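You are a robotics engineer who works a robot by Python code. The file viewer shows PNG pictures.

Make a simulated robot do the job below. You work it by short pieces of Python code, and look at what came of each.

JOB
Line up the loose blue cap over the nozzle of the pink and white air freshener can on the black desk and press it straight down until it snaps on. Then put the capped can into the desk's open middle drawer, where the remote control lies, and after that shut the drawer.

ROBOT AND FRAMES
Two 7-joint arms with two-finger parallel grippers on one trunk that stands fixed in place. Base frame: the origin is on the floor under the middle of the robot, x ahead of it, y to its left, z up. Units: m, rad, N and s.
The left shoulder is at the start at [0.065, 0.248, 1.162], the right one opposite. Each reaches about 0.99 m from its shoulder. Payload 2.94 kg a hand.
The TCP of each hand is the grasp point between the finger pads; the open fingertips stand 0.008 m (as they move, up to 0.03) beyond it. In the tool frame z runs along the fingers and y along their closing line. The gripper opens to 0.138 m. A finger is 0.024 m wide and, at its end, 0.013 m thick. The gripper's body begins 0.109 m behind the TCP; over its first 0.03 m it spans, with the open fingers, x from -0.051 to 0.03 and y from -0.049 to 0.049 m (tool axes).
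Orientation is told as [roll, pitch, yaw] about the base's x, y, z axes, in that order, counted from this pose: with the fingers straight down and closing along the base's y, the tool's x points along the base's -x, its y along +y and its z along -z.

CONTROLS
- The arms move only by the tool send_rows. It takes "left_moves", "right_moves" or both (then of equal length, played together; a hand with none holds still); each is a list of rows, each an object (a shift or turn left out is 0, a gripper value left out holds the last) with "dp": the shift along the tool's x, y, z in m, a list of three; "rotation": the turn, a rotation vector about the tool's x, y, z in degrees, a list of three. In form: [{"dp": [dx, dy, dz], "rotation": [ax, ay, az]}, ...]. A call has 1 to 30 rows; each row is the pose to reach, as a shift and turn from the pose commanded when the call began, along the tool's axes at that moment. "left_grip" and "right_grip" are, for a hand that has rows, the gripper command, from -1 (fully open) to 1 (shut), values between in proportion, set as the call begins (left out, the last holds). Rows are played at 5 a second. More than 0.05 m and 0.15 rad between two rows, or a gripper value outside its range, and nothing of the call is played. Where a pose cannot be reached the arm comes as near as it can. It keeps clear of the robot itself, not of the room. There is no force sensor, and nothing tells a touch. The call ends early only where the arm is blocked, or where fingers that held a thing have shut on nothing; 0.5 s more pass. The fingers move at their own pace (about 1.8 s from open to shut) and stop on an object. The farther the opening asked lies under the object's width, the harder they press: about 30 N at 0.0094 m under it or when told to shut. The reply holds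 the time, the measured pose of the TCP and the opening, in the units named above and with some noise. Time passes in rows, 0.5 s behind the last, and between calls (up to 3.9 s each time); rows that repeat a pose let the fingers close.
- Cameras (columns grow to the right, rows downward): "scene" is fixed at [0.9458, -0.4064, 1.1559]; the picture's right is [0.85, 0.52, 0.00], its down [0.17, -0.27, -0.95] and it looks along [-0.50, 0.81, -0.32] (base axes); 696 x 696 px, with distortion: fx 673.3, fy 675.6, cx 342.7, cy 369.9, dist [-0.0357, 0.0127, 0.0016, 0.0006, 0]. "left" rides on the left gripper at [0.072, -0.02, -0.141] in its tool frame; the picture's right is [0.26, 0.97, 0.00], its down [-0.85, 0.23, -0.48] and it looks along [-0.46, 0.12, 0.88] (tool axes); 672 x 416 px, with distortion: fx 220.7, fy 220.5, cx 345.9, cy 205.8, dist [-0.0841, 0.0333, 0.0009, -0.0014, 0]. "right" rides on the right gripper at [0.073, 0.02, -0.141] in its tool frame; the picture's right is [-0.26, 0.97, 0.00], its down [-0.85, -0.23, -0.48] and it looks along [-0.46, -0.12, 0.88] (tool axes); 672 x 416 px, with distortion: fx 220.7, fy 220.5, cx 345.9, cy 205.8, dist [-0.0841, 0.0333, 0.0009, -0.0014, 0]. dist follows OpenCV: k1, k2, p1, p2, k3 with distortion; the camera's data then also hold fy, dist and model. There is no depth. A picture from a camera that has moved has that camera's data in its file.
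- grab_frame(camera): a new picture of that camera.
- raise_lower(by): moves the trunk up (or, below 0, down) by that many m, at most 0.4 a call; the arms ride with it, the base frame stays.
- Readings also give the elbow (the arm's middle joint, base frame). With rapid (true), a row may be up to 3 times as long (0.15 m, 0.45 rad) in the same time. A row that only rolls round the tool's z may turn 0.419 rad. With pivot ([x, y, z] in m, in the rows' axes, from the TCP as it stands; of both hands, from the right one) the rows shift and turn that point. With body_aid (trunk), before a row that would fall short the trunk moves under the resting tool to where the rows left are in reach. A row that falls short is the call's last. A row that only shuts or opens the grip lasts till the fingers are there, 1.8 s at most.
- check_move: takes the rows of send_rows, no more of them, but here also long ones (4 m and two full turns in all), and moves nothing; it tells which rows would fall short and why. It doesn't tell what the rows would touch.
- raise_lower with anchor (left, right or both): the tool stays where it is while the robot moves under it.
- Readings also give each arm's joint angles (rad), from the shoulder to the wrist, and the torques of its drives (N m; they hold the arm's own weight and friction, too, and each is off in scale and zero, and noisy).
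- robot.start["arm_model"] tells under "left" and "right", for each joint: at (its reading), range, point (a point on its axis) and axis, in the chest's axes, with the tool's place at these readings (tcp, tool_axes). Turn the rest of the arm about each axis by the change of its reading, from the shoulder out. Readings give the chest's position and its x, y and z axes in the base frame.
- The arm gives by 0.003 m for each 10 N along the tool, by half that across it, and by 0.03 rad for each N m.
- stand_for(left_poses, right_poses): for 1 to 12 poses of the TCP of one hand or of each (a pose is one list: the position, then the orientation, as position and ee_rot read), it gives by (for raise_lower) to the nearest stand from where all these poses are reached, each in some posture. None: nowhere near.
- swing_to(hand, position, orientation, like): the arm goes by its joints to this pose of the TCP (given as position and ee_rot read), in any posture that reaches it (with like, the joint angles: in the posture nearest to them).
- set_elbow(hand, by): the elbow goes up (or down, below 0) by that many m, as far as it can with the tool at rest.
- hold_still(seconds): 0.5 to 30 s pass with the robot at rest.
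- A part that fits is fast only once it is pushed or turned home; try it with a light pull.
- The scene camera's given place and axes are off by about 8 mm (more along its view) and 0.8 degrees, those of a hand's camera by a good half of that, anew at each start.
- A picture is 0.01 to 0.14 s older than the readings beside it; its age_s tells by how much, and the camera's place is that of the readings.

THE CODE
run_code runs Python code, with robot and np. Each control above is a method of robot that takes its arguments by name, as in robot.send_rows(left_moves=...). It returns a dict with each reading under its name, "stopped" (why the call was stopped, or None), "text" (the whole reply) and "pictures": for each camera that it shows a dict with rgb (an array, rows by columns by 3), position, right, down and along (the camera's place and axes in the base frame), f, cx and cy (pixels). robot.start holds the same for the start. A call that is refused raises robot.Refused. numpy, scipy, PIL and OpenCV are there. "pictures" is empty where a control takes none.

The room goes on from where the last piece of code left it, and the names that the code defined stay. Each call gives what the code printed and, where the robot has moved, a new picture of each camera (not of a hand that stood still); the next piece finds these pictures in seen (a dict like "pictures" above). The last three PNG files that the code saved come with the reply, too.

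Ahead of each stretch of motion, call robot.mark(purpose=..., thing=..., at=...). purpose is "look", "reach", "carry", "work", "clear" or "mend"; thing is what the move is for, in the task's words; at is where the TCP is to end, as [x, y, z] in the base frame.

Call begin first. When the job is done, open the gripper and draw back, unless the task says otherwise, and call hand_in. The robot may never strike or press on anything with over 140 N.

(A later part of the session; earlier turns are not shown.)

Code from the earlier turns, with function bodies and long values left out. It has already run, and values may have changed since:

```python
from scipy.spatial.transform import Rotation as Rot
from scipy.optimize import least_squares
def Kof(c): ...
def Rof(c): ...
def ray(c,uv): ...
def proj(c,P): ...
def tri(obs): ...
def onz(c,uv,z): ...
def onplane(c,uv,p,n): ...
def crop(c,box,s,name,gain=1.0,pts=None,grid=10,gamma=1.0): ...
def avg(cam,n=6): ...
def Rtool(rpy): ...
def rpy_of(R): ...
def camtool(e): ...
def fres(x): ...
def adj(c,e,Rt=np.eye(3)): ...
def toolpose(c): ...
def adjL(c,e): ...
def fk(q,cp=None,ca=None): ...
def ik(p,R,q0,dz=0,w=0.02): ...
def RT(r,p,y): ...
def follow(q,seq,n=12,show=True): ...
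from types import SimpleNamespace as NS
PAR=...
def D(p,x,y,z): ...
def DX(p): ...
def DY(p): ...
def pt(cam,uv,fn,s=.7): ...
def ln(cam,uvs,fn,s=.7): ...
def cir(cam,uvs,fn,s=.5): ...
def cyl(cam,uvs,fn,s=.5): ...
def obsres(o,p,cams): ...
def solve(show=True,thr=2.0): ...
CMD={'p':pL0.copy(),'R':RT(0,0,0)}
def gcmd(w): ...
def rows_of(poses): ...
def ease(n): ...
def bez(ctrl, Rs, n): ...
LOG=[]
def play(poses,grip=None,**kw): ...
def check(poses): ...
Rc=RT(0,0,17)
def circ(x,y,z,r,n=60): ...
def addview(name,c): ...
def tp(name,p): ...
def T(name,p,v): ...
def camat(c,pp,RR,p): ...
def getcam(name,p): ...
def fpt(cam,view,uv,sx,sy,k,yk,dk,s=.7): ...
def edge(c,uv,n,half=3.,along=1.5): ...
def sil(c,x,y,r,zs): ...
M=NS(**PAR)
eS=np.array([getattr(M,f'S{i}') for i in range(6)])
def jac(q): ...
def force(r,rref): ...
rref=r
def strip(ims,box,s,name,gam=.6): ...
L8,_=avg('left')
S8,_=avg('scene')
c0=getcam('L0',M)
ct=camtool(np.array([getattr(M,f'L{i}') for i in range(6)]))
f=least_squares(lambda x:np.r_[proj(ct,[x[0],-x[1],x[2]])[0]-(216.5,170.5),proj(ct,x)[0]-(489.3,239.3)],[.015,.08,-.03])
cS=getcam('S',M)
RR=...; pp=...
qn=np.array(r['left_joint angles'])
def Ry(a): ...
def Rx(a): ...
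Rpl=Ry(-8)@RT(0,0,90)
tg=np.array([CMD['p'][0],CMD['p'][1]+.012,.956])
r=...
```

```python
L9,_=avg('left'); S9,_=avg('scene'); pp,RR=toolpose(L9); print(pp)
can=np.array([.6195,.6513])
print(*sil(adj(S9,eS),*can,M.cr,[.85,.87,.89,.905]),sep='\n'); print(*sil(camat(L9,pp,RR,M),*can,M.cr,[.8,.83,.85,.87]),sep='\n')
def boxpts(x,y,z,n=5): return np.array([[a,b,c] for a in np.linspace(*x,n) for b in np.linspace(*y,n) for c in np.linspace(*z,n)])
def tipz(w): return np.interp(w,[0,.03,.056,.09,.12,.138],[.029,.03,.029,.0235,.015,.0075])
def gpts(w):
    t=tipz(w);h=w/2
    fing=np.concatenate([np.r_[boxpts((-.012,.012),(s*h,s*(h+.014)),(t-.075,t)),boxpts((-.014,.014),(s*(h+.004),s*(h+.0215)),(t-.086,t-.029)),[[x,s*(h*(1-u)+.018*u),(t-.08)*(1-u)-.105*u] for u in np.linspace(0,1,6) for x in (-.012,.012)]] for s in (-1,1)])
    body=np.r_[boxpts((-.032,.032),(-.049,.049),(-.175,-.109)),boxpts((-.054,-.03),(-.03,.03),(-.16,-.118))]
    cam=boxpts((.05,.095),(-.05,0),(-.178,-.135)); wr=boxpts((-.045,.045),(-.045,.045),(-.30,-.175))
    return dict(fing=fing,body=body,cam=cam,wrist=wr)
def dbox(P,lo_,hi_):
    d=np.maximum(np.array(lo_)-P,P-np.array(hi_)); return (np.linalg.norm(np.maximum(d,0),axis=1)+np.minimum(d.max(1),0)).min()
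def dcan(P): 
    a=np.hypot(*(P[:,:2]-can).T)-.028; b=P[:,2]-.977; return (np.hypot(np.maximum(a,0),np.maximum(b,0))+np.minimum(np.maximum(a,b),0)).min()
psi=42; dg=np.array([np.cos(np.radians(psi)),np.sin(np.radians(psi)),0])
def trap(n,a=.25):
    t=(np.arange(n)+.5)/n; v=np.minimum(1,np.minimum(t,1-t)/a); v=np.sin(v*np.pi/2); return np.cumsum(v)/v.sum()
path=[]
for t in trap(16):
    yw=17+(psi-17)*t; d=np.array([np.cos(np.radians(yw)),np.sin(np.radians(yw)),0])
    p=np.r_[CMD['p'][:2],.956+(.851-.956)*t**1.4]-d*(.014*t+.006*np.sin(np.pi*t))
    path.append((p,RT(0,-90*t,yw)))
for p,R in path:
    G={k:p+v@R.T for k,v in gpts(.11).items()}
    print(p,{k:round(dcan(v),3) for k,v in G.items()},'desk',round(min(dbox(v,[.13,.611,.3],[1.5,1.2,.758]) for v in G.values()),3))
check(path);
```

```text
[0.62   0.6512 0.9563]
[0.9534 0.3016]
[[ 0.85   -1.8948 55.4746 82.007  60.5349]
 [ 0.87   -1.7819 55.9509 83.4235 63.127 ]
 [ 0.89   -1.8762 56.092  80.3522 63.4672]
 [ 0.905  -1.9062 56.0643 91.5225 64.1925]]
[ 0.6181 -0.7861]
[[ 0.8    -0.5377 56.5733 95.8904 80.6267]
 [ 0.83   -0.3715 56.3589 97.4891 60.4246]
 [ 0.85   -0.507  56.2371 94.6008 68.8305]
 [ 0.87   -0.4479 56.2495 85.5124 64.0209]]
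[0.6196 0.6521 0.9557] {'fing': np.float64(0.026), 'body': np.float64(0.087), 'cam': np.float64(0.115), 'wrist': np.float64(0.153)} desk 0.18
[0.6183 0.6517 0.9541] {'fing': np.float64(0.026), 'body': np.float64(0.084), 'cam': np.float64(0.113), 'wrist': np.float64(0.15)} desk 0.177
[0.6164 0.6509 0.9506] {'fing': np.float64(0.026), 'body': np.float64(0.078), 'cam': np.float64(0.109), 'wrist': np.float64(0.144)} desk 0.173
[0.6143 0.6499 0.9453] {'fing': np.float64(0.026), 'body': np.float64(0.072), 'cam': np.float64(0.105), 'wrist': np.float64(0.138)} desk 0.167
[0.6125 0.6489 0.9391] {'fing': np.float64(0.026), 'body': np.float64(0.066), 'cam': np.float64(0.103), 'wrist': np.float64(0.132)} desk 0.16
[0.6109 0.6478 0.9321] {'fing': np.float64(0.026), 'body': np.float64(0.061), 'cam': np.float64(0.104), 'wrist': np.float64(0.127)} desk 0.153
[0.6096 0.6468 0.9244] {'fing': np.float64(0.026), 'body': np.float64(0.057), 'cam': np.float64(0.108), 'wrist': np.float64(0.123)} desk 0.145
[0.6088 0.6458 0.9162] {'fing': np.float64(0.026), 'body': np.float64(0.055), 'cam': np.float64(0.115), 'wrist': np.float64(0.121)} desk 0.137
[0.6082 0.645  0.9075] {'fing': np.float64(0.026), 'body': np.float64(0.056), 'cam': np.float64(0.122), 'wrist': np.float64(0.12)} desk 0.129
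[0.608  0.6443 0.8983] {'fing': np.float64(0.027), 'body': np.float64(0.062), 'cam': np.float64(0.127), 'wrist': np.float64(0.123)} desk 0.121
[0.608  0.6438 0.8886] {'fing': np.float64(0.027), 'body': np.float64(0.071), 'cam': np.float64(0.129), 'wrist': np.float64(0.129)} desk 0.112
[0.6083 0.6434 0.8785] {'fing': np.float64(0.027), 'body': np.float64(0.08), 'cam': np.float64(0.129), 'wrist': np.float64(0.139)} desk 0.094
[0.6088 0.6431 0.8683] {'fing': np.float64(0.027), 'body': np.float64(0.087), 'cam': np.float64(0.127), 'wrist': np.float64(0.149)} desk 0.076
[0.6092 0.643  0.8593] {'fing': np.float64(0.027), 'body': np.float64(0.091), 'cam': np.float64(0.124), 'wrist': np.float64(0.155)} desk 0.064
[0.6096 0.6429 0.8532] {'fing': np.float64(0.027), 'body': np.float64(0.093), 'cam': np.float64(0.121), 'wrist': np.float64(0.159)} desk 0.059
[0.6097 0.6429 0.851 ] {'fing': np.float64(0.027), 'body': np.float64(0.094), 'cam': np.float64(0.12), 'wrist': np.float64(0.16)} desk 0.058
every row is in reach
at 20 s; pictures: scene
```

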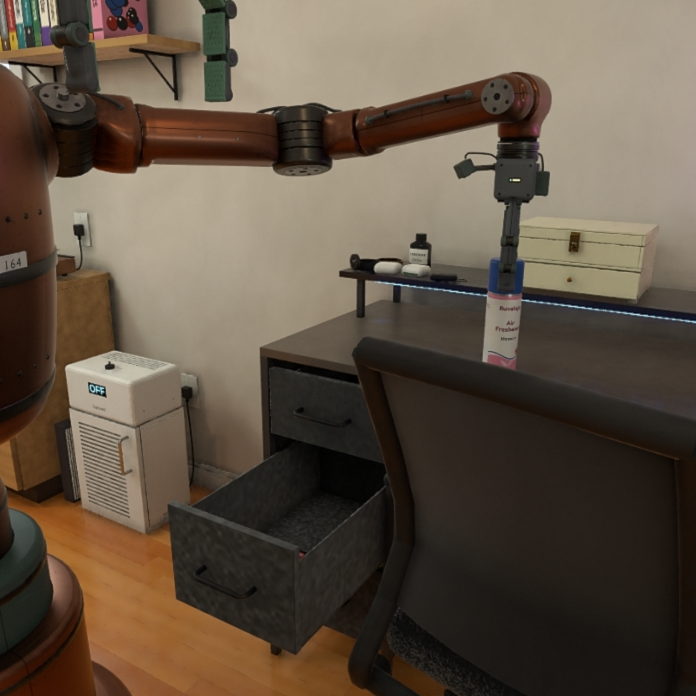

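```python
can=np.array([.618,.6507])
path=[(p+t*np.array([-.0015,-.0006,0]),R) for (p,R),t in zip(path,trap(16))]
robot.mark(purpose='reach',thing='capped air freshener can',at=[float(v) for v in path[-1][0]])
r=play(path,gcmd(.11))
L10,_=avg('left'); S10,_=avg('scene'); pp,RR=toolpose(L10); print(pp,RR)
c10=camat(L10,pp,RR,M)
print(*sil(adj(S10,eS),*can,M.cr,[.88,.89,.905]),sep='\n'); print(*sil(c10,*can,M.cr,[.77,.79,.81,.83,.87,.9]),sep='\n')
print('can in tool',RR.T@(np.r_[can,pp[2]]-pp))
crop(L10,(240,30,480,340),4,'a.png',gamma=.7,pts=proj(c10,np.r_[circ(*can,M.zd,M.cr),circ(*can,M.zsh,M.cr),circ(*can,.975,M.cr)]),grid=20)
```

```text
code28:5: UserWarning: Gimbal lock detected. Setting third angle to zero since it is not possible to uniquely determine all angles.
  r=play(path,gcmd(.11))
stopped None cmd [0.6082 0.6423 0.851 ] [ 0.733  -1.5708  0.    ]
  clock 23.3
  left_position [0.6086, 0.6403, 0.852]
  left_ee_rot [-0.729, -1.566, 1.462]
  left_gripper_width 0.1097
  left_joint angles [0.105, 1.023, -0.503, 1.571, -0.838, -1.093, 2.049]
  left_joint torques [8.93, 12.64, 7.89, 3.91, -1.03, -0.91, 0.18]
  left_elbow [0.0944, 0.5586, 0.9536]
  chest position [0.0349, 0.0014, 1.1627]
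[0.6074 0.6394 0.8519] [[-0.0012 -0.6698  0.7425]
 [-0.0046  0.7425  0.6698]
 [-1.     -0.0026 -0.004 ]]
[0.953 0.303]
[[ 0.88   -0.2755 56.0105 73.3891 63.0389]
 [ 0.89   -0.2608 56.0661 79.2425 66.1407]
 [ 0.905  -0.2937 56.0456 97.7382 68.2256]]
[ 0.7892 -0.6141]
[[  0.77    -0.2331  56.0963   8.3597  38.5709]
 [  0.79    -0.1386  56.1453  88.5763  88.9051]
 [  0.81     0.0416  56.1163  61.2785 125.8664]
 [  0.83     0.2461  55.9637  29.7676  42.2573]
 [  0.87     0.2752  54.7575  13.3802 111.224 ]
 [  0.9     -0.372   52.5528   4.9085   5.7966]]
can in tool [-0.0001  0.0013  0.0154]
at 23 s; pictures: scene, left, a.png
```

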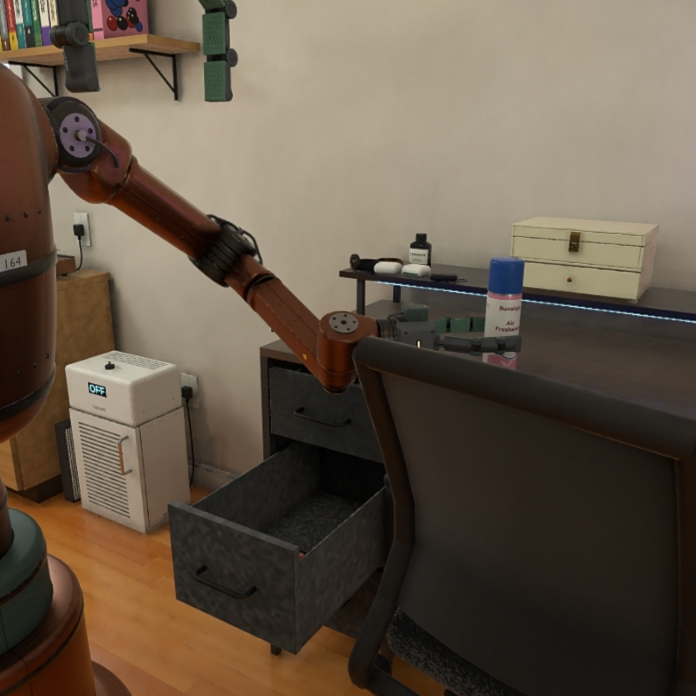

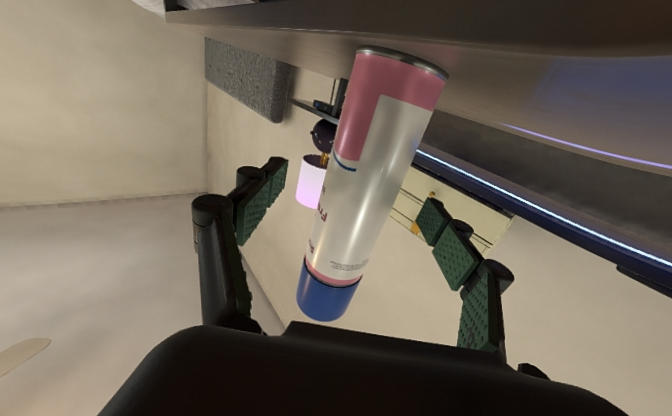

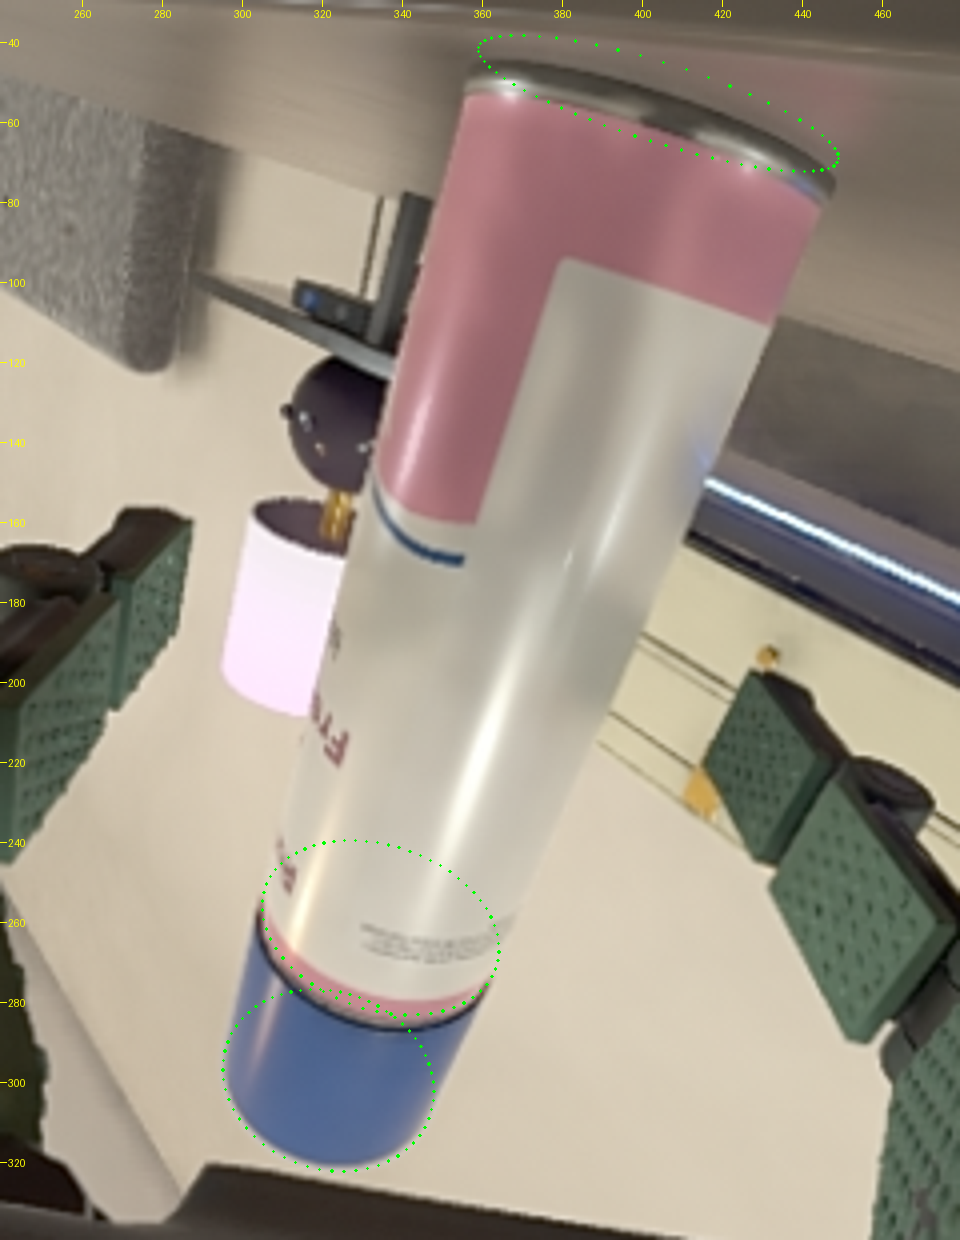

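```python
import warnings; warnings.filterwarnings('ignore')
r=play([(CMD['p'],CMD['R'])],1.0)
L11,_=avg('left'); pp,RR=toolpose(L11)
CANP=np.array([[x,.028*np.cos(a),.0154+.028*np.sin(a)] for x in np.linspace(-.124,.092,12) for a in np.linspace(0,2*np.pi,16,endpoint=False)])
ENV=dict(desk=([.13,.611,.575],[1.5,1.2,.761]),hand=([.228,.577,.64],[.352,.612,.653]),front=([.155,.313,.354],[.426,.331,.555]),wallp=([.418,.33,.354],[.423,.8,.527]),wallm=([.158,.33,.354],[.163,.8,.527]),
 remote=([.269,.378,.36],[.311,.542,.383]),floor=([.16,.33,.35],[.42,.8,.361]),chair=([.54,.22,.4],[1.1,.36,.95]),arm=([.48,.46,.55],[.58,.75,.63]))
def clear(p,R,w,withcan=True):
    G={k:p+v@R.T for k,v in gpts(w).items()}
    if withcan: G['can']=p+CANP@R.T
    return sorted([(round(float(dbox(v,*b)),3),k,e) for k,v in G.items() for e,b in ENV.items()])[:3]
def bez2(ctrl,Rs,ts):
    out=[]
    for t in ts:
        P=[CMD['p']]+[np.array(c,float) for c in ctrl]
        while len(P)>1: P=[a*(1-t)+b*t for a,b in zip(P[:-1],P[1:])]
        Q=[CMD['R']]+list(Rs)
        while len(Q)>1: Q=[a@Rot.from_rotvec(Rot.from_matrix(a.T@b).as_rotvec()*t).as_matrix() for a,b in zip(Q[:-1],Q[1:])]
        out.append((P[0],Q[0]))
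    return out
def report(path,w,withcan=True):
    q=np.array(LOG[-1]['left_joint angles']); pr,Rp=CMD['p'],CMD['R']
    for p,R in path:
        q,e,P=ik(p,R,q); print(p.round(3),round(np.linalg.norm(p-pr),3),round(Rot.from_matrix(Rp.T@R).magnitude(),3),q.round(2),round(e,2),'wr',P[5].round(2),clear(p,R,w,withcan)[:2]); pr,Rp=p,R
p=CMD['p']
path=bez2([p+[0,0,.07],[.47,.54,.88],[.36,.42,.82],[.355,.42,.69]],[CMD['R'],RT(0,-40,52),Rpl,Rpl],trap(22,.2))
report(path,.056); check(path);
```

```text
stopped None cmd [0.6082 0.6423 0.851 ] [ 0.733  -1.5708  0.    ]
  clock 24.9
  left_position [0.6079, 0.6397, 0.8517]
  left_ee_rot [0.964, -1.566, -0.232]
  left_gripper_width 0.056
  left_joint angles [0.106, 1.023, -0.503, 1.567, -0.84, -1.091, 2.044]
  left_joint torques [7.97, 12.12, 7.06, 3.81, -0.79, -0.7, 0.17]
  left_elbow [0.0944, 0.5586, 0.9536]
  chest position [0.0349, 0.0013, 1.1627]
[0.608 0.642 0.854] 0.003 0.0 [ 0.1   1.03 -0.5   1.57 -0.84 -1.09  2.05] 0.0 wr [0.42 0.47 0.85] [(0.001, 'can', 'desk'), (0.059, 'cam', 'desk')]
[0.607 0.641 0.86 ] 0.007 0.006 [ 0.1   1.04 -0.49  1.59 -0.82 -1.09  2.03] 0.0 wr [0.42 0.47 0.86] [(0.007, 'can', 'desk'), (0.061, 'cam', 'desk')]
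[0.603 0.639 0.869] 0.01 0.023 [ 0.09  1.05 -0.48  1.65 -0.76 -1.11  1.99] 0.0 wr [0.41 0.47 0.88] [(0.015, 'can', 'desk'), (0.067, 'cam', 'desk')]
[0.596 0.633 0.877] 0.012 0.049 [ 0.07  1.07 -0.46  1.73 -0.68 -1.14  1.92] 0.0 wr [0.41 0.46 0.9 ] [(0.021, 'can', 'desk'), (0.082, 'cam', 'desk')]
[0.585 0.624 0.882] 0.015 0.072 [ 0.05  1.09 -0.44  1.82 -0.57 -1.2   1.86] 0.0 wr [0.4  0.45 0.92] [(0.024, 'can', 'desk'), (0.102, 'cam', 'desk')]
[0.571 0.613 0.884] 0.018 0.09 [ 0.03  1.11 -0.41  1.93 -0.45 -1.27  1.8 ] 0.0 wr [0.39 0.44 0.94] [(0.024, 'can', 'desk'), (0.103, 'fing', 'desk')]
[0.555 0.6   0.884] 0.021 0.104 [ 0.02  1.12 -0.38  2.03 -0.32 -1.35  1.75] 0.0 wr [0.39 0.42 0.97] [(0.022, 'can', 'desk'), (0.1, 'cam', 'chair')]
[0.537 0.585 0.882] 0.023 0.116 [ 0.01  1.12 -0.35  2.12 -0.19 -1.44  1.71] 0.0 wr [0.38 0.41 0.99] [(0.032, 'can', 'desk'), (0.094, 'fing', 'desk')]
[0.518 0.569 0.877] 0.025 0.125 [ 0.    1.11 -0.31  2.2  -0.05 -1.54  1.7 ] 0.0 wr [0.37 0.4  1.01] [(0.054, 'can', 'desk'), (0.086, 'fing', 'desk')]
[0.498 0.552 0.87 ] 0.027 0.131 [ 0.    1.09 -0.26  2.27  0.08 -1.63  1.7 ] 0.0 wr [0.37 0.4  1.03] [(0.072, 'can', 'desk'), (0.081, 'fing', 'desk')]
[0.478 0.534 0.862] 0.028 0.134 [ 0.    1.05 -0.21  2.33  0.2  -1.72  1.72] 0.0 wr [0.37 0.39 1.04] [(0.081, 'fing', 'desk'), (0.083, 'can', 'desk')]
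[0.459 0.517 0.851] 0.029 0.134 [-0.    1.01 -0.16  2.37  0.31 -1.8   1.76] 0.0 wr [0.36 0.39 1.05] [(0.086, 'fing', 'desk'), (0.087, 'can', 'desk')]
[0.44  0.499 0.839] 0.029 0.132 [-0.01  0.96 -0.11  2.4   0.42 -1.86  1.8 ] 0.0 wr [0.36 0.39 1.06] [(0.081, 'can', 'desk'), (0.091, 'fing', 'desk')]
[0.422 0.483 0.825] 0.028 0.127 [-0.03  0.9  -0.06  2.42  0.5  -1.9   1.84] 0.0 wr [0.35 0.4  1.06] [(0.068, 'can', 'desk'), (0.102, 'fing', 'desk')]
[0.405 0.467 0.809] 0.028 0.118 [-0.05  0.85 -0.02  2.43  0.57 -1.93  1.88] 0.0 wr [0.35 0.4  1.05] [(0.046, 'can', 'desk'), (0.117, 'fing', 'desk')]
[0.39  0.453 0.791] 0.027 0.107 [-0.08  0.79  0.01  2.44  0.61 -1.93  1.92] 0.0 wr [0.34 0.41 1.04] [(0.032, 'can', 'desk'), (0.126, 'fing', 'chair')]
[0.377 0.44  0.772] 0.026 0.092 [-0.12  0.74  0.03  2.43  0.64 -1.91  1.95] 0.0 wr [0.33 0.41 1.02] [(0.042, 'can', 'desk'), (0.098, 'can', 'hand')]
[0.367 0.431 0.75 ] 0.026 0.074 [-0.15  0.7   0.03  2.41  0.64 -1.88  1.96] 0.0 wr [0.33 0.42 1.  ] [(0.054, 'can', 'desk'), (0.068, 'can', 'hand')]
[0.36  0.424 0.728] 0.024 0.05 [-0.18  0.66  0.02  2.38  0.63 -1.83  1.96] 0.0 wr [0.32 0.42 0.98] [(0.046, 'can', 'hand'), (0.062, 'can', 'desk')]
[0.357 0.421 0.708] 0.02 0.024 [-0.2   0.64  0.01  2.35  0.61 -1.78  1.95] 0.0 wr [0.32 0.42 0.96] [(0.035, 'can', 'hand'), (0.066, 'can', 'desk')]
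[0.355 0.42  0.695] 0.014 0.007 [-0.21  0.63 -0.01  2.33  0.59 -1.75  1.94] 0.0 wr [0.32 0.42 0.95] [(0.033, 'can', 'hand'), (0.067, 'can', 'desk')]
[0.355 0.42  0.69 ] 0.005 0.0 [-0.22  0.63 -0.02  2.32  0.58 -1.74  1.94] 0.0 wr [0.32 0.42 0.94] [(0.033, 'can', 'hand'), (0.067, 'can', 'desk')]
every row is in reach
at 25 s; pictures: scene, left
```

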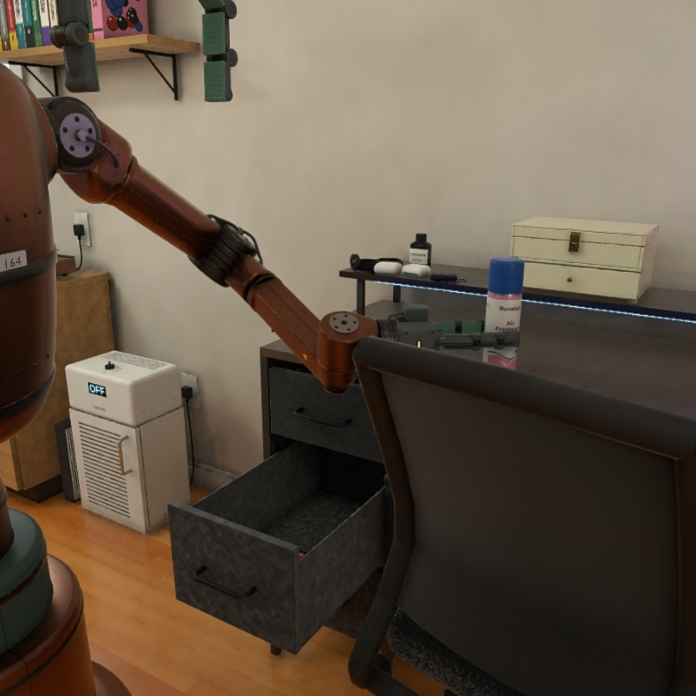

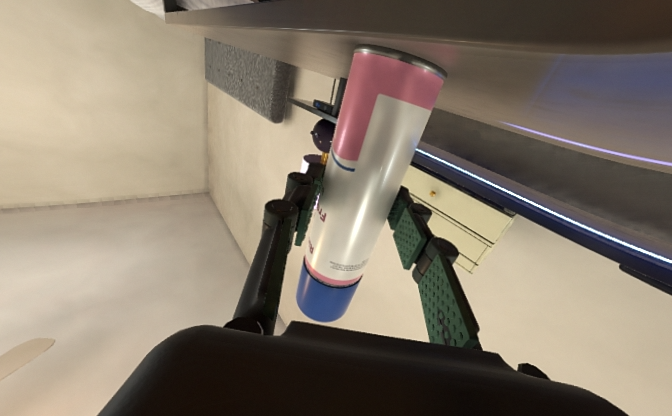

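```python
robot.mark(purpose='carry',thing='capped can into the open middle drawer',at=[.361,.46,.404])
r=play(path)
L12,_=avg('left'); S12,_=avg('scene'); R12,_=avg('right'); addview('L12',L12); M=NS(**PAR)
pp,RR=toolpose(L12); print(pp,rpy_of(RR))
c12=getcam('L12',M)
def seg(a,b,n=25): return np.linspace(a,b,n)
def drawerpts(M):
    P=[]
    for x in (M.xi0,M.xi1):
        for z in (M.zfl,M.zs): P.append(seg(D(M,x,M.yf+M.tf,z),D(M,x,M.yb,z),40))
    for z in (M.zfl,M.zf1): P.append(seg(D(M,M.xi0,M.yf+M.tf,z),D(M,M.xi1,M.yf+M.tf,z)))
    P.append(seg(D(M,M.xf0,M.yt,M.ztb),D(M,M.xf1,M.yt,M.ztb)))
    P.append([[M.rx,M.ry,M.rz],D(M,M.xh0,M.yt,M.zth),D(M,M.xh1,M.yt,M.zth)])
    return np.concatenate(P)
crop(L12,(0,0,672,416),2,'a.png',gamma=.55,pts=proj(c12,drawerpts(M)),grid=40)
```

```text
stopped None cmd [0.355 0.42  0.69 ] [-0.1396  0.      1.5708]
  clock 29.8
  left_position [0.355, 0.419, 0.6906]
  left_ee_rot [-0.144, -0.001, 1.573]
  left_gripper_width 0.056
  left_joint angles [-0.243, 0.848, -0.122, 2.337, 0.674, -1.583, 2.122]
  left_joint torques [2.72, 9.24, 6.31, 6.69, -1.59, 0.21, 0.08]
  left_elbow [-0.023, 0.5282, 0.9227]
  chest position [0.036, 0.0007, 1.1611]
[0.3546 0.419  0.691 ] [-0.1431 -0.0002  1.5725]
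at 30 s; pictures: scene, left, a.png
```

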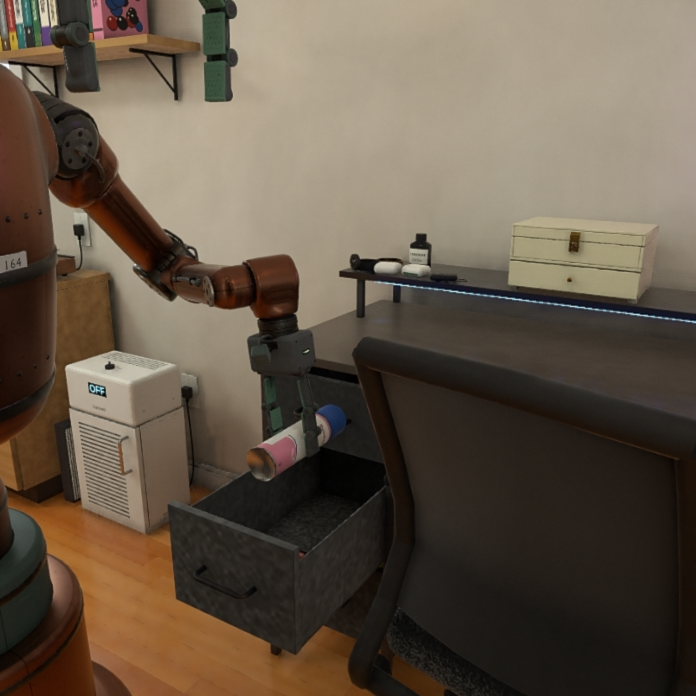

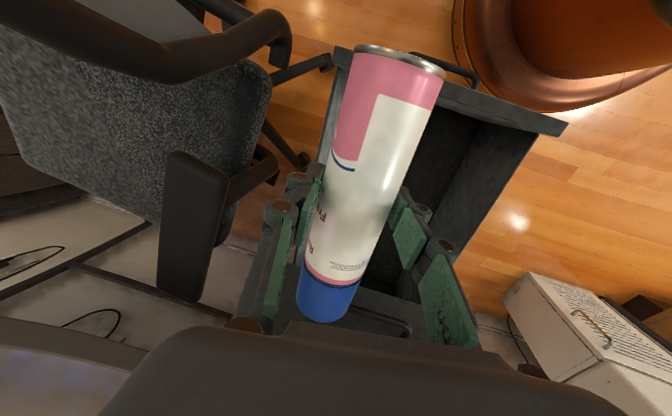

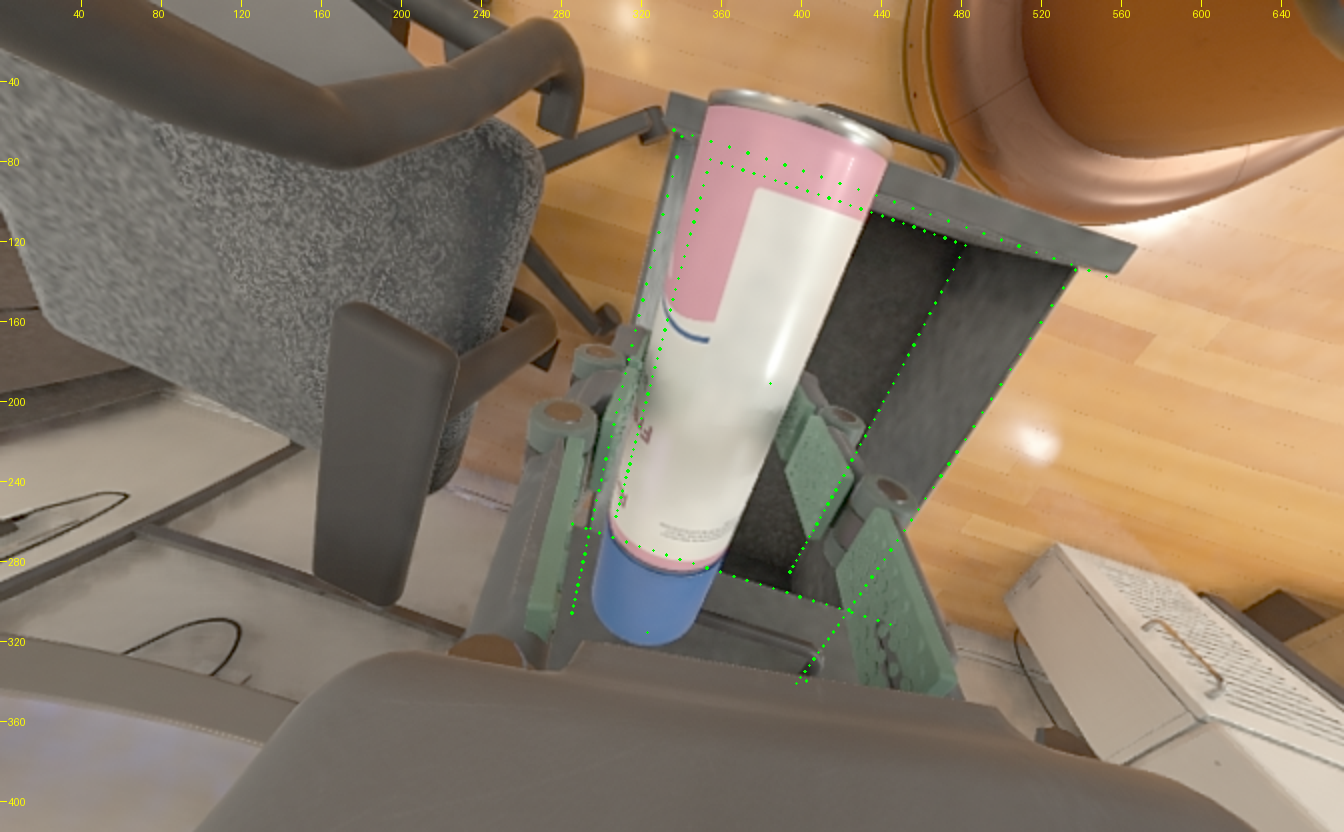

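```python
crop(L12,(400,45,580,200),7,'a.png',gamma=.45)
crop(L12,(300,35,440,345),4,'b.png',gamma=.45,grid=20)
crop(R12,(390,0,580,110),7,'c.png',gamma=.5)
```

```text
at 30 s; pictures: a.png, b.png, c.png
```

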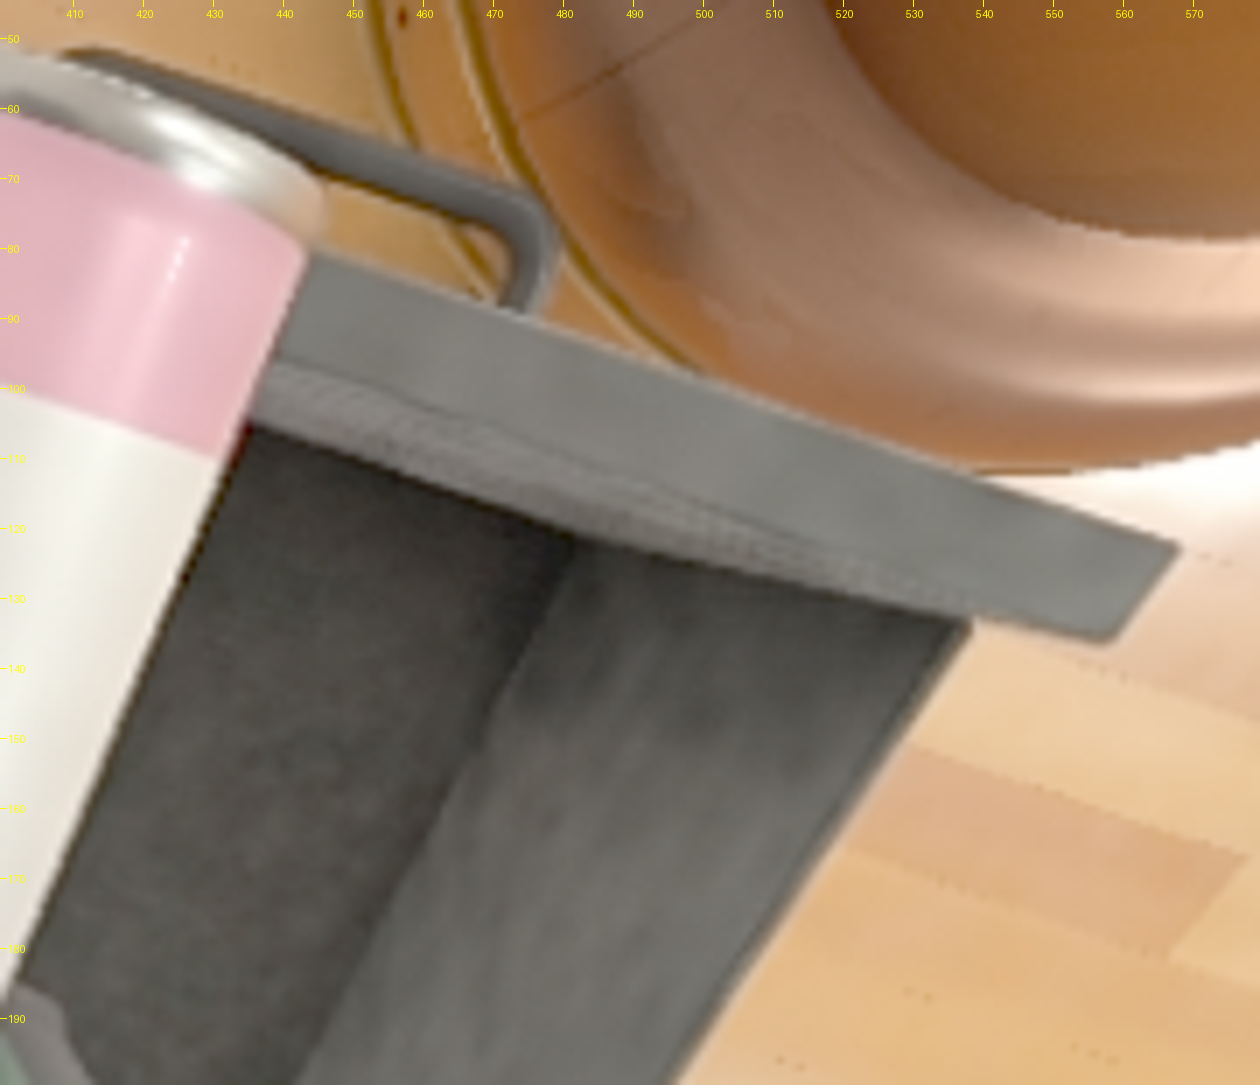

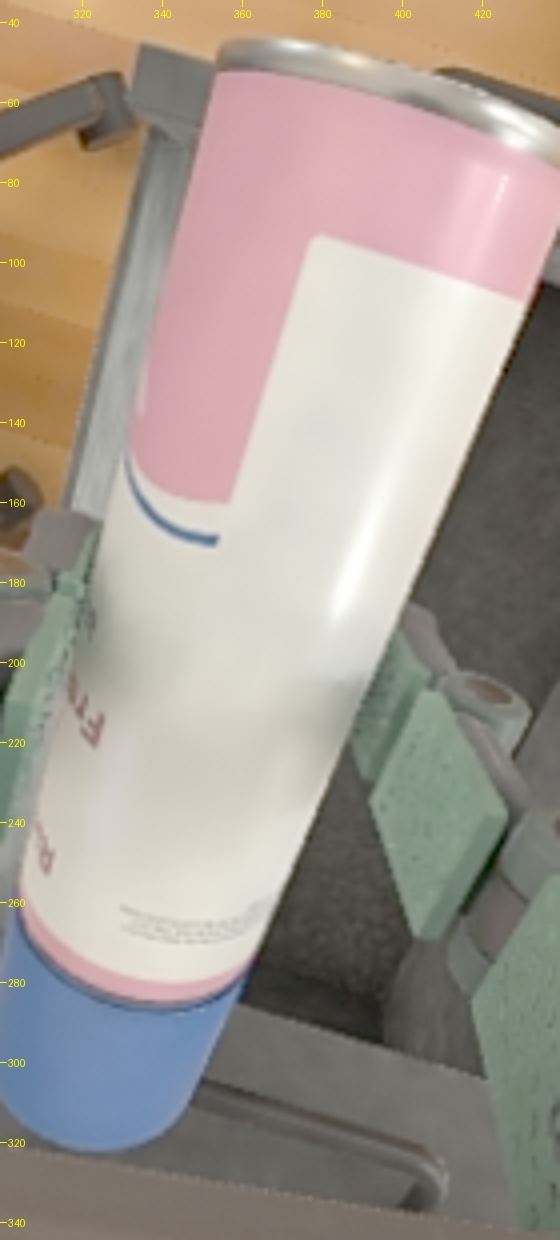

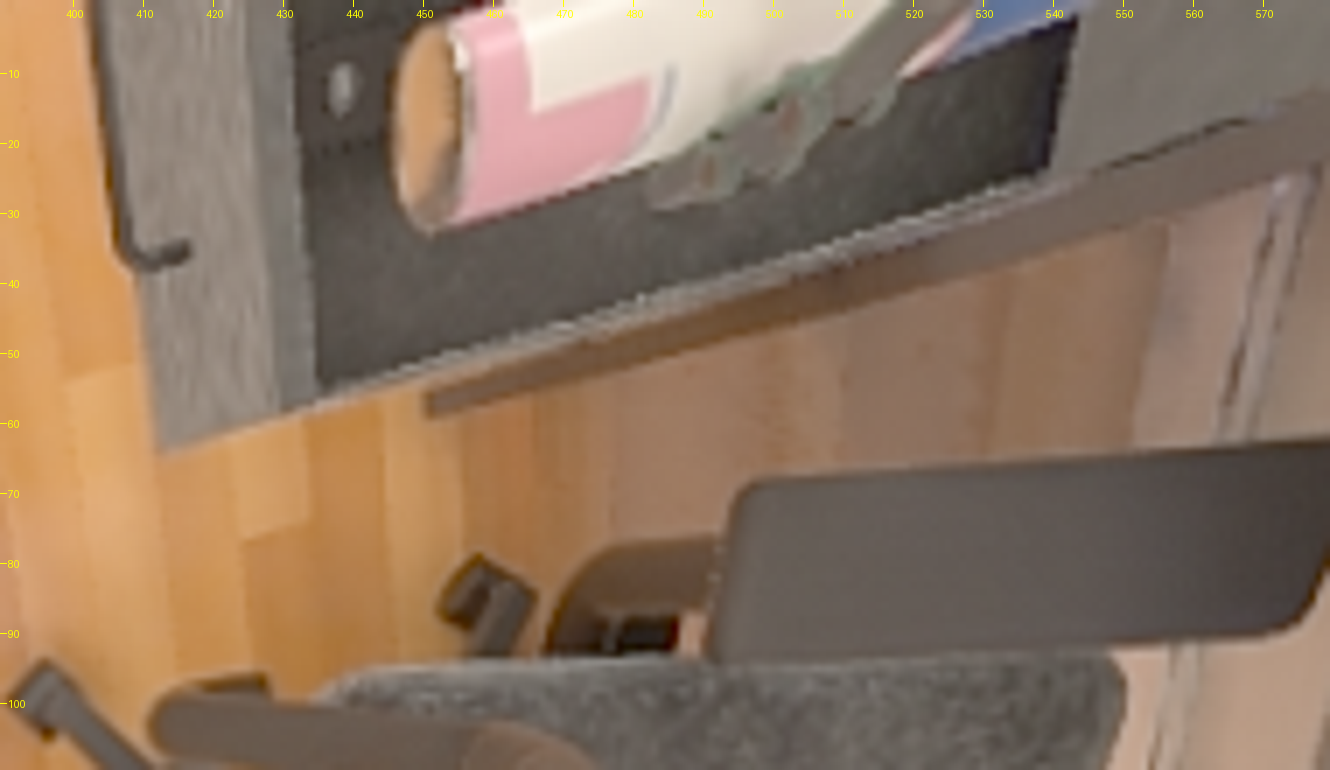

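```python
pt('L12',(568.3,122.3),lambda p:D(p,p.xf0,p.yf,p.zf1)); pt('L12',(558,136.7),lambda p:D(p,p.xf0,p.yf+p.tf,p.zf1))
pt('L12',(334.7,45),lambda p:D(p,p.xf1,p.yf,p.zf1)); pt('L12',(331.3,62.5),lambda p:D(p,p.xf1,p.yf+p.tf,p.zf1),1.)
pt('L12',(482.3,121.5),lambda p:D(p,p.xi0,p.yf+p.tf,p.zfl)); pt('L12',(537,133.3),lambda p:D(p,p.xi0,p.yf+p.tf,p.zs))
ln('L12',[(442,198),(462,161)],lambda p:(D(p,p.xi0,0,p.zfl),DY(p)),1.); ln('L12',[(436,105)],lambda p:(D(p,0,p.yf+p.tf,p.zfl),DX(p)))
ln('L12',[(495.3,198)],lambda p:(D(p,p.xi0,0,p.zs),DY(p))); ln('L12',[(337.5,68),(316.8,160)],lambda p:(D(p,p.xi1,0,p.zs),DY(p)))
ln('L12',[(360,286),(420,304)],lambda p:(D(p,0,p.yt,p.ztb),DX(p)))
# the can's foot on the desk, seen from the side grip
addview('L10',L10); PAR.update(c2x=.618,c2y=.6507)
cyl('L10',[(354,56),(339,115),(443.5,83),(412,160),(392,207)],lambda p:(p.c2x,p.c2y,p.cr),.8)
cir('L10',[(400,50),(380,45.5),(425,59.3)],lambda p:(p.c2x,p.c2y,p.zd+.0005,p.cr-.001),1.)
cir('L10',[(335,285.5),(315,279),(355,282.5)],lambda p:(p.c2x,p.c2y,p.zsh,p.cr),.8)
pt('S',(261.5,464),lambda p:T('L12',p,[.091,0,.0154]),1.5)
M=solve()
c0=getcam('L0',M); c12=getcam('L12',M)
for uv in [(308.5,46.5),(353.5,60),(351,73),(306.5,59.5)]: print('remote',onz(c0,uv,M.rz-.002))
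print('handle bar',onz(c12,(450,68),M.zh),onz(c12,(450,65),M.zh),onz(getcam('S',M),(220,587),M.zh))
```

```text
resid pt L0 [(264.3, 159.8)] [-1.5 -2.2]
yaw -0.0001±2.2; zd 0.7596±0.7; yd 0.6105±0.8; xdl 0.1355±1.7; xf0 0.1565±1.4; xf1 0.4257±0.9; yf 0.3128±0.8; zf1 0.5545±1.4; zf0 0.3571±2.0; tf 0.0166±0.6; xh0 0.2354±1.3; xh1 0.3459±1.1; zh 0.4543±1.8; yt 0.6118±1.1; zth 0.6476±1.5; ztb 0.5767±1.4; zfl 0.3619±2.8; xi0 0.1621±1.5; xi1 0.4219±0.9; zs 0.5277±1.6; yb 0.7885±4.7; rx 0.2923±1.7; ry 0.5199±2.0; rz 0.3834±2.8; cx 0.6187±0.6; cy 0.6394±0.5; cr 0.0278±0.2; zn 0.9550±0.9; zsh 0.9216±0.9; px 0.5199±0.5; py 0.7304±0.5; pr 0.0277±0.3; ph 0.0522±1.1; fz0 0.0064±0.9; fz1 -0.0274±0.9; fz2 -0.0343±0.9; fz3 -0.0678±0.9; fw 0.0117±0.1; fy 0.0698±0.3; S0 0.0110±3.4; S1 -0.0049±2.7; S2 -0.0026±3.1; S3 0.0003±2.6; S4 -0.0030±2.9; S5 0.0046±1.3; L0 -0.0052±0.4; L1 -0.0062±0.3; L2 0.0016±0.9; L3 -0.0028±1.7; L4 0.0022±1.9; L5 0.0096±1.4; R0 -0.0018±3.0; R1 0.0015±3.0; R2 0.0020±3.0; R3 0.0080±3.2; R4 -0.0006±3.5; R5 -0.0029±3.4; vL0_0 0.0000±0.5; vL0_1 0.0001±0.5; vL0_2 -0.0002±0.5; vL0_3 -0.0002±1.3; vL0_4 -0.0012±1.4; vL0_5 0.0001±1.3; vL1_0 -0.0003±0.4; vL1_1 -0.0005±0.4; vL1_2 0.0010±0.6; vL1_3 0.0004±1.4; vL1_4 -0.0002±1.4; vL1_5 0.0001±1.4; fy1 0.0458±0.3; fd1 0.0162±0.5; rn 0.0081±0.4; rr 0.0164±0.6; zr 0.9431±1.0; vL2_0 0.0003±0.5; vL2_1 0.0001±0.4; vL2_2 -0.0001±0.5; vL2_3 -0.0000±1.4; vL2_4 0.0002±1.5; vL2_5 0.0006±1.4; zcb 0.7647±1.3; vL3_0 -0.0000±0.6; vL3_1 -0.0000±0.6; vL3_2 -0.0000±0.6; vL3_3 0.0000±1.5; vL3_4 -0.0000±1.5; vL3_5 -0.0000±1.5; vL4_0 -0.0000±0.6; vL4_1 0.0000±0.6; vL4_2 0.0000±0.6; vL4_3 -0.0000±1.5; vL4_4 -0.0000±1.5; vL4_5 -0.0000±1.5; vL12_0 -0.0002±0.6; vL12_1 0.0002±0.6; vL12_2 -0.0001±0.6; vL12_3 -0.0002±1.4; vL12_4 0.0001±1.4; vL12_5 -0.0006±1.4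; vL10_0 -0.0000±0.6; vL10_1 0.0000±0.6; vL10_2 -0.0003±0.6; vL10_3 -0.0000±1.5; vL10_4 -0.0000±1.5; vL10_5 -0.0000±1.5; c2x 0.6163±0.9; c2y 0.6481±1.0
remote [0.2719 0.3785 0.3814]
remote [0.2699 0.538  0.3814]
remote [0.3113 0.5408 0.3814]
remote [0.3119 0.3795 0.3814]
handle bar [0.2793 0.2821 0.4543] [0.281  0.2786 0.4543] [0.2952 0.2851 0.4543]
at 30 s; pictures: none, as the robot has not moved
```

```python
ENV.update(wallp=([.420,.33,.354],[.424,.8,.528]),remote=([.27,.378,.36],[.3135,.542,.385]),floor=([.16,.33,.35],[.42,.8,.362]),front=([.156,.312,.357],[.426,.33,.555]))
rref=r
path=bez2([[.357,.425,.62],[.36,.465,.61],[.3625,.46,.52],[.3625,.46,.403]],[Rpl],trap(15,.4))
report(path,.056); check(path);
print(clear(path[-1][0]+[0,0,.002],Rpl,.066,False))
```

```text
[0.355 0.42  0.687] 0.003 0.0 [-0.24  0.85 -0.13  2.32  0.67 -1.57  2.11] 0.0 wr [0.32 0.42 0.94] [(0.033, 'can', 'hand'), (0.067, 'can', 'desk')]
[0.355 0.421 0.677] 0.009 0.0 [-0.24  0.84 -0.14  2.3   0.66 -1.55  2.1 ] 0.0 wr [0.32 0.42 0.93] [(0.032, 'can', 'hand'), (0.066, 'can', 'desk')]
[0.356 0.424 0.664] 0.014 0.0 [-0.24  0.83 -0.15  2.27  0.64 -1.52  2.09] 0.0 wr [0.32 0.42 0.92] [(0.029, 'can', 'hand'), (0.063, 'can', 'desk')]
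[0.357 0.429 0.648] 0.016 0.0 [-0.24  0.82 -0.17  2.22  0.62 -1.49  2.07] 0.0 wr [0.32 0.43 0.9 ] [(0.024, 'can', 'hand'), (0.051, 'can', 'front')]
[0.357 0.435 0.631] 0.018 0.0 [-0.24  0.81 -0.18  2.17  0.61 -1.44  2.04] 0.0 wr [0.32 0.43 0.89] [(0.018, 'can', 'hand'), (0.036, 'can', 'front')]
[0.358 0.442 0.613] 0.019 0.0 [-0.24  0.8  -0.19  2.12  0.6  -1.4   2.02] 0.0 wr [0.32 0.44 0.87] [(0.019, 'can', 'hand'), (0.025, 'can', 'front')]
[0.359 0.448 0.593] 0.021 0.0 [-0.24  0.79 -0.21  2.06  0.59 -1.35  1.99] 0.0 wr [0.32 0.45 0.85] [(0.026, 'can', 'front'), (0.035, 'can', 'hand')]
[0.36  0.453 0.57 ] 0.023 0.0 [-0.23  0.77 -0.23  1.99  0.57 -1.3   1.97] 0.0 wr [0.32 0.45 0.82] [(0.024, 'fing', 'wallp'), (0.031, 'can', 'front')]
[0.361 0.457 0.544] 0.027 0.0 [-0.21  0.74 -0.26  1.91  0.56 -1.25  1.94] 0.0 wr [0.33 0.46 0.8 ] [(0.013, 'fing', 'wallp'), (0.03, 'can', 'wallp')]
[0.362 0.459 0.513] 0.031 0.0 [-0.19  0.71 -0.28  1.82  0.54 -1.18  1.92] 0.0 wr [0.33 0.46 0.77] [(0.009, 'fing', 'wallp'), (0.029, 'can', 'wallp')]
[0.362 0.46  0.481] 0.032 0.0 [-0.16  0.68 -0.31  1.71  0.52 -1.12  1.89] 0.0 wr [0.33 0.46 0.74] [(0.009, 'fing', 'wallp'), (0.028, 'can', 'wallp')]
[0.362 0.46  0.45 ] 0.031 0.0 [-0.13  0.64 -0.34  1.61  0.51 -1.05  1.86] 0.0 wr [0.33 0.46 0.7 ] [(0.009, 'fing', 'wallp'), (0.028, 'can', 'wallp')]
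[0.362 0.46  0.425] 0.025 0.0 [-0.11  0.62 -0.36  1.52  0.5  -0.99  1.84] 0.0 wr [0.33 0.46 0.68] [(0.009, 'fing', 'wallp'), (0.013, 'fing', 'remote')]
[0.362 0.46  0.409] 0.016 0.0 [-0.09  0.6  -0.37  1.45  0.5  -0.96  1.83] 0.0 wr [0.33 0.46 0.66] [(0.004, 'can', 'floor'), (0.008, 'fing', 'wallp')]
[0.362 0.46  0.403] 0.006 0.0 [-0.08  0.59 -0.38  1.43  0.5  -0.94  1.82] 0.0 wr [0.33 0.46 0.66] [(-0.002, 'can', 'floor'), (0.006, 'fing', 'floor')]
every row is in reach
[(0.004, 'fing', 'wallp'), (0.006, 'fing', 'remote'), (0.009, 'fing', 'floor')]
at 30 s; pictures: scene
```

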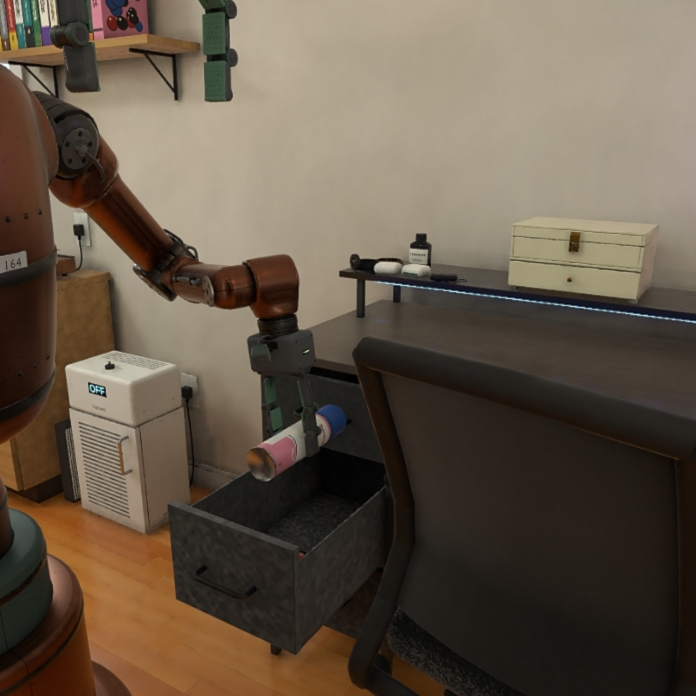

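```python
path=bez2([[.356,.422,.62],[.356,.465,.61],[.359,.46,.50],[.3625,.46,.403]],[Rpl],trap(15,.4))
r=play(path)
L13,_=avg('left'); R13,_=avg('right'); addview('L13',L13); M=NS(**PAR)
pp,RR=toolpose(L13); print(pp,rpy_of(RR))
c13=getcam('L13',M)
crop(L13,(0,0,672,416),2,'a.png',gamma=.5,pts=proj(c13,drawerpts(M)),grid=40)
crop(R13,(390,0,580,110),7,'c.png',gamma=.5)
strip([L12,L13],(280,30,470,330),4,'b.png')
```

```text
stopped None cmd [0.3625 0.46   0.403 ] [-0.1396  0.      1.5708]
  clock 33.2
  left_position [0.3627, 0.4582, 0.4032]
  left_ee_rot [-0.142, 0.001, 1.572]
  left_gripper_width 0.056
  left_joint angles [-0.08, 0.59, -0.38, 1.431, 0.492, -0.941, 1.829]
  left_joint torques [4.64, 8.53, 3.45, 5.79, -1.0, 0.11, 0.2]
  left_elbow [0.0226, 0.4483, 0.8465]
  chest position [0.0345, -0.0006, 1.1631]
[0.3616 0.4587 0.4027] [-0.1413  0.0001  1.5712]
at 33 s; pictures: scene, left, a.png, c.png, b.png
```

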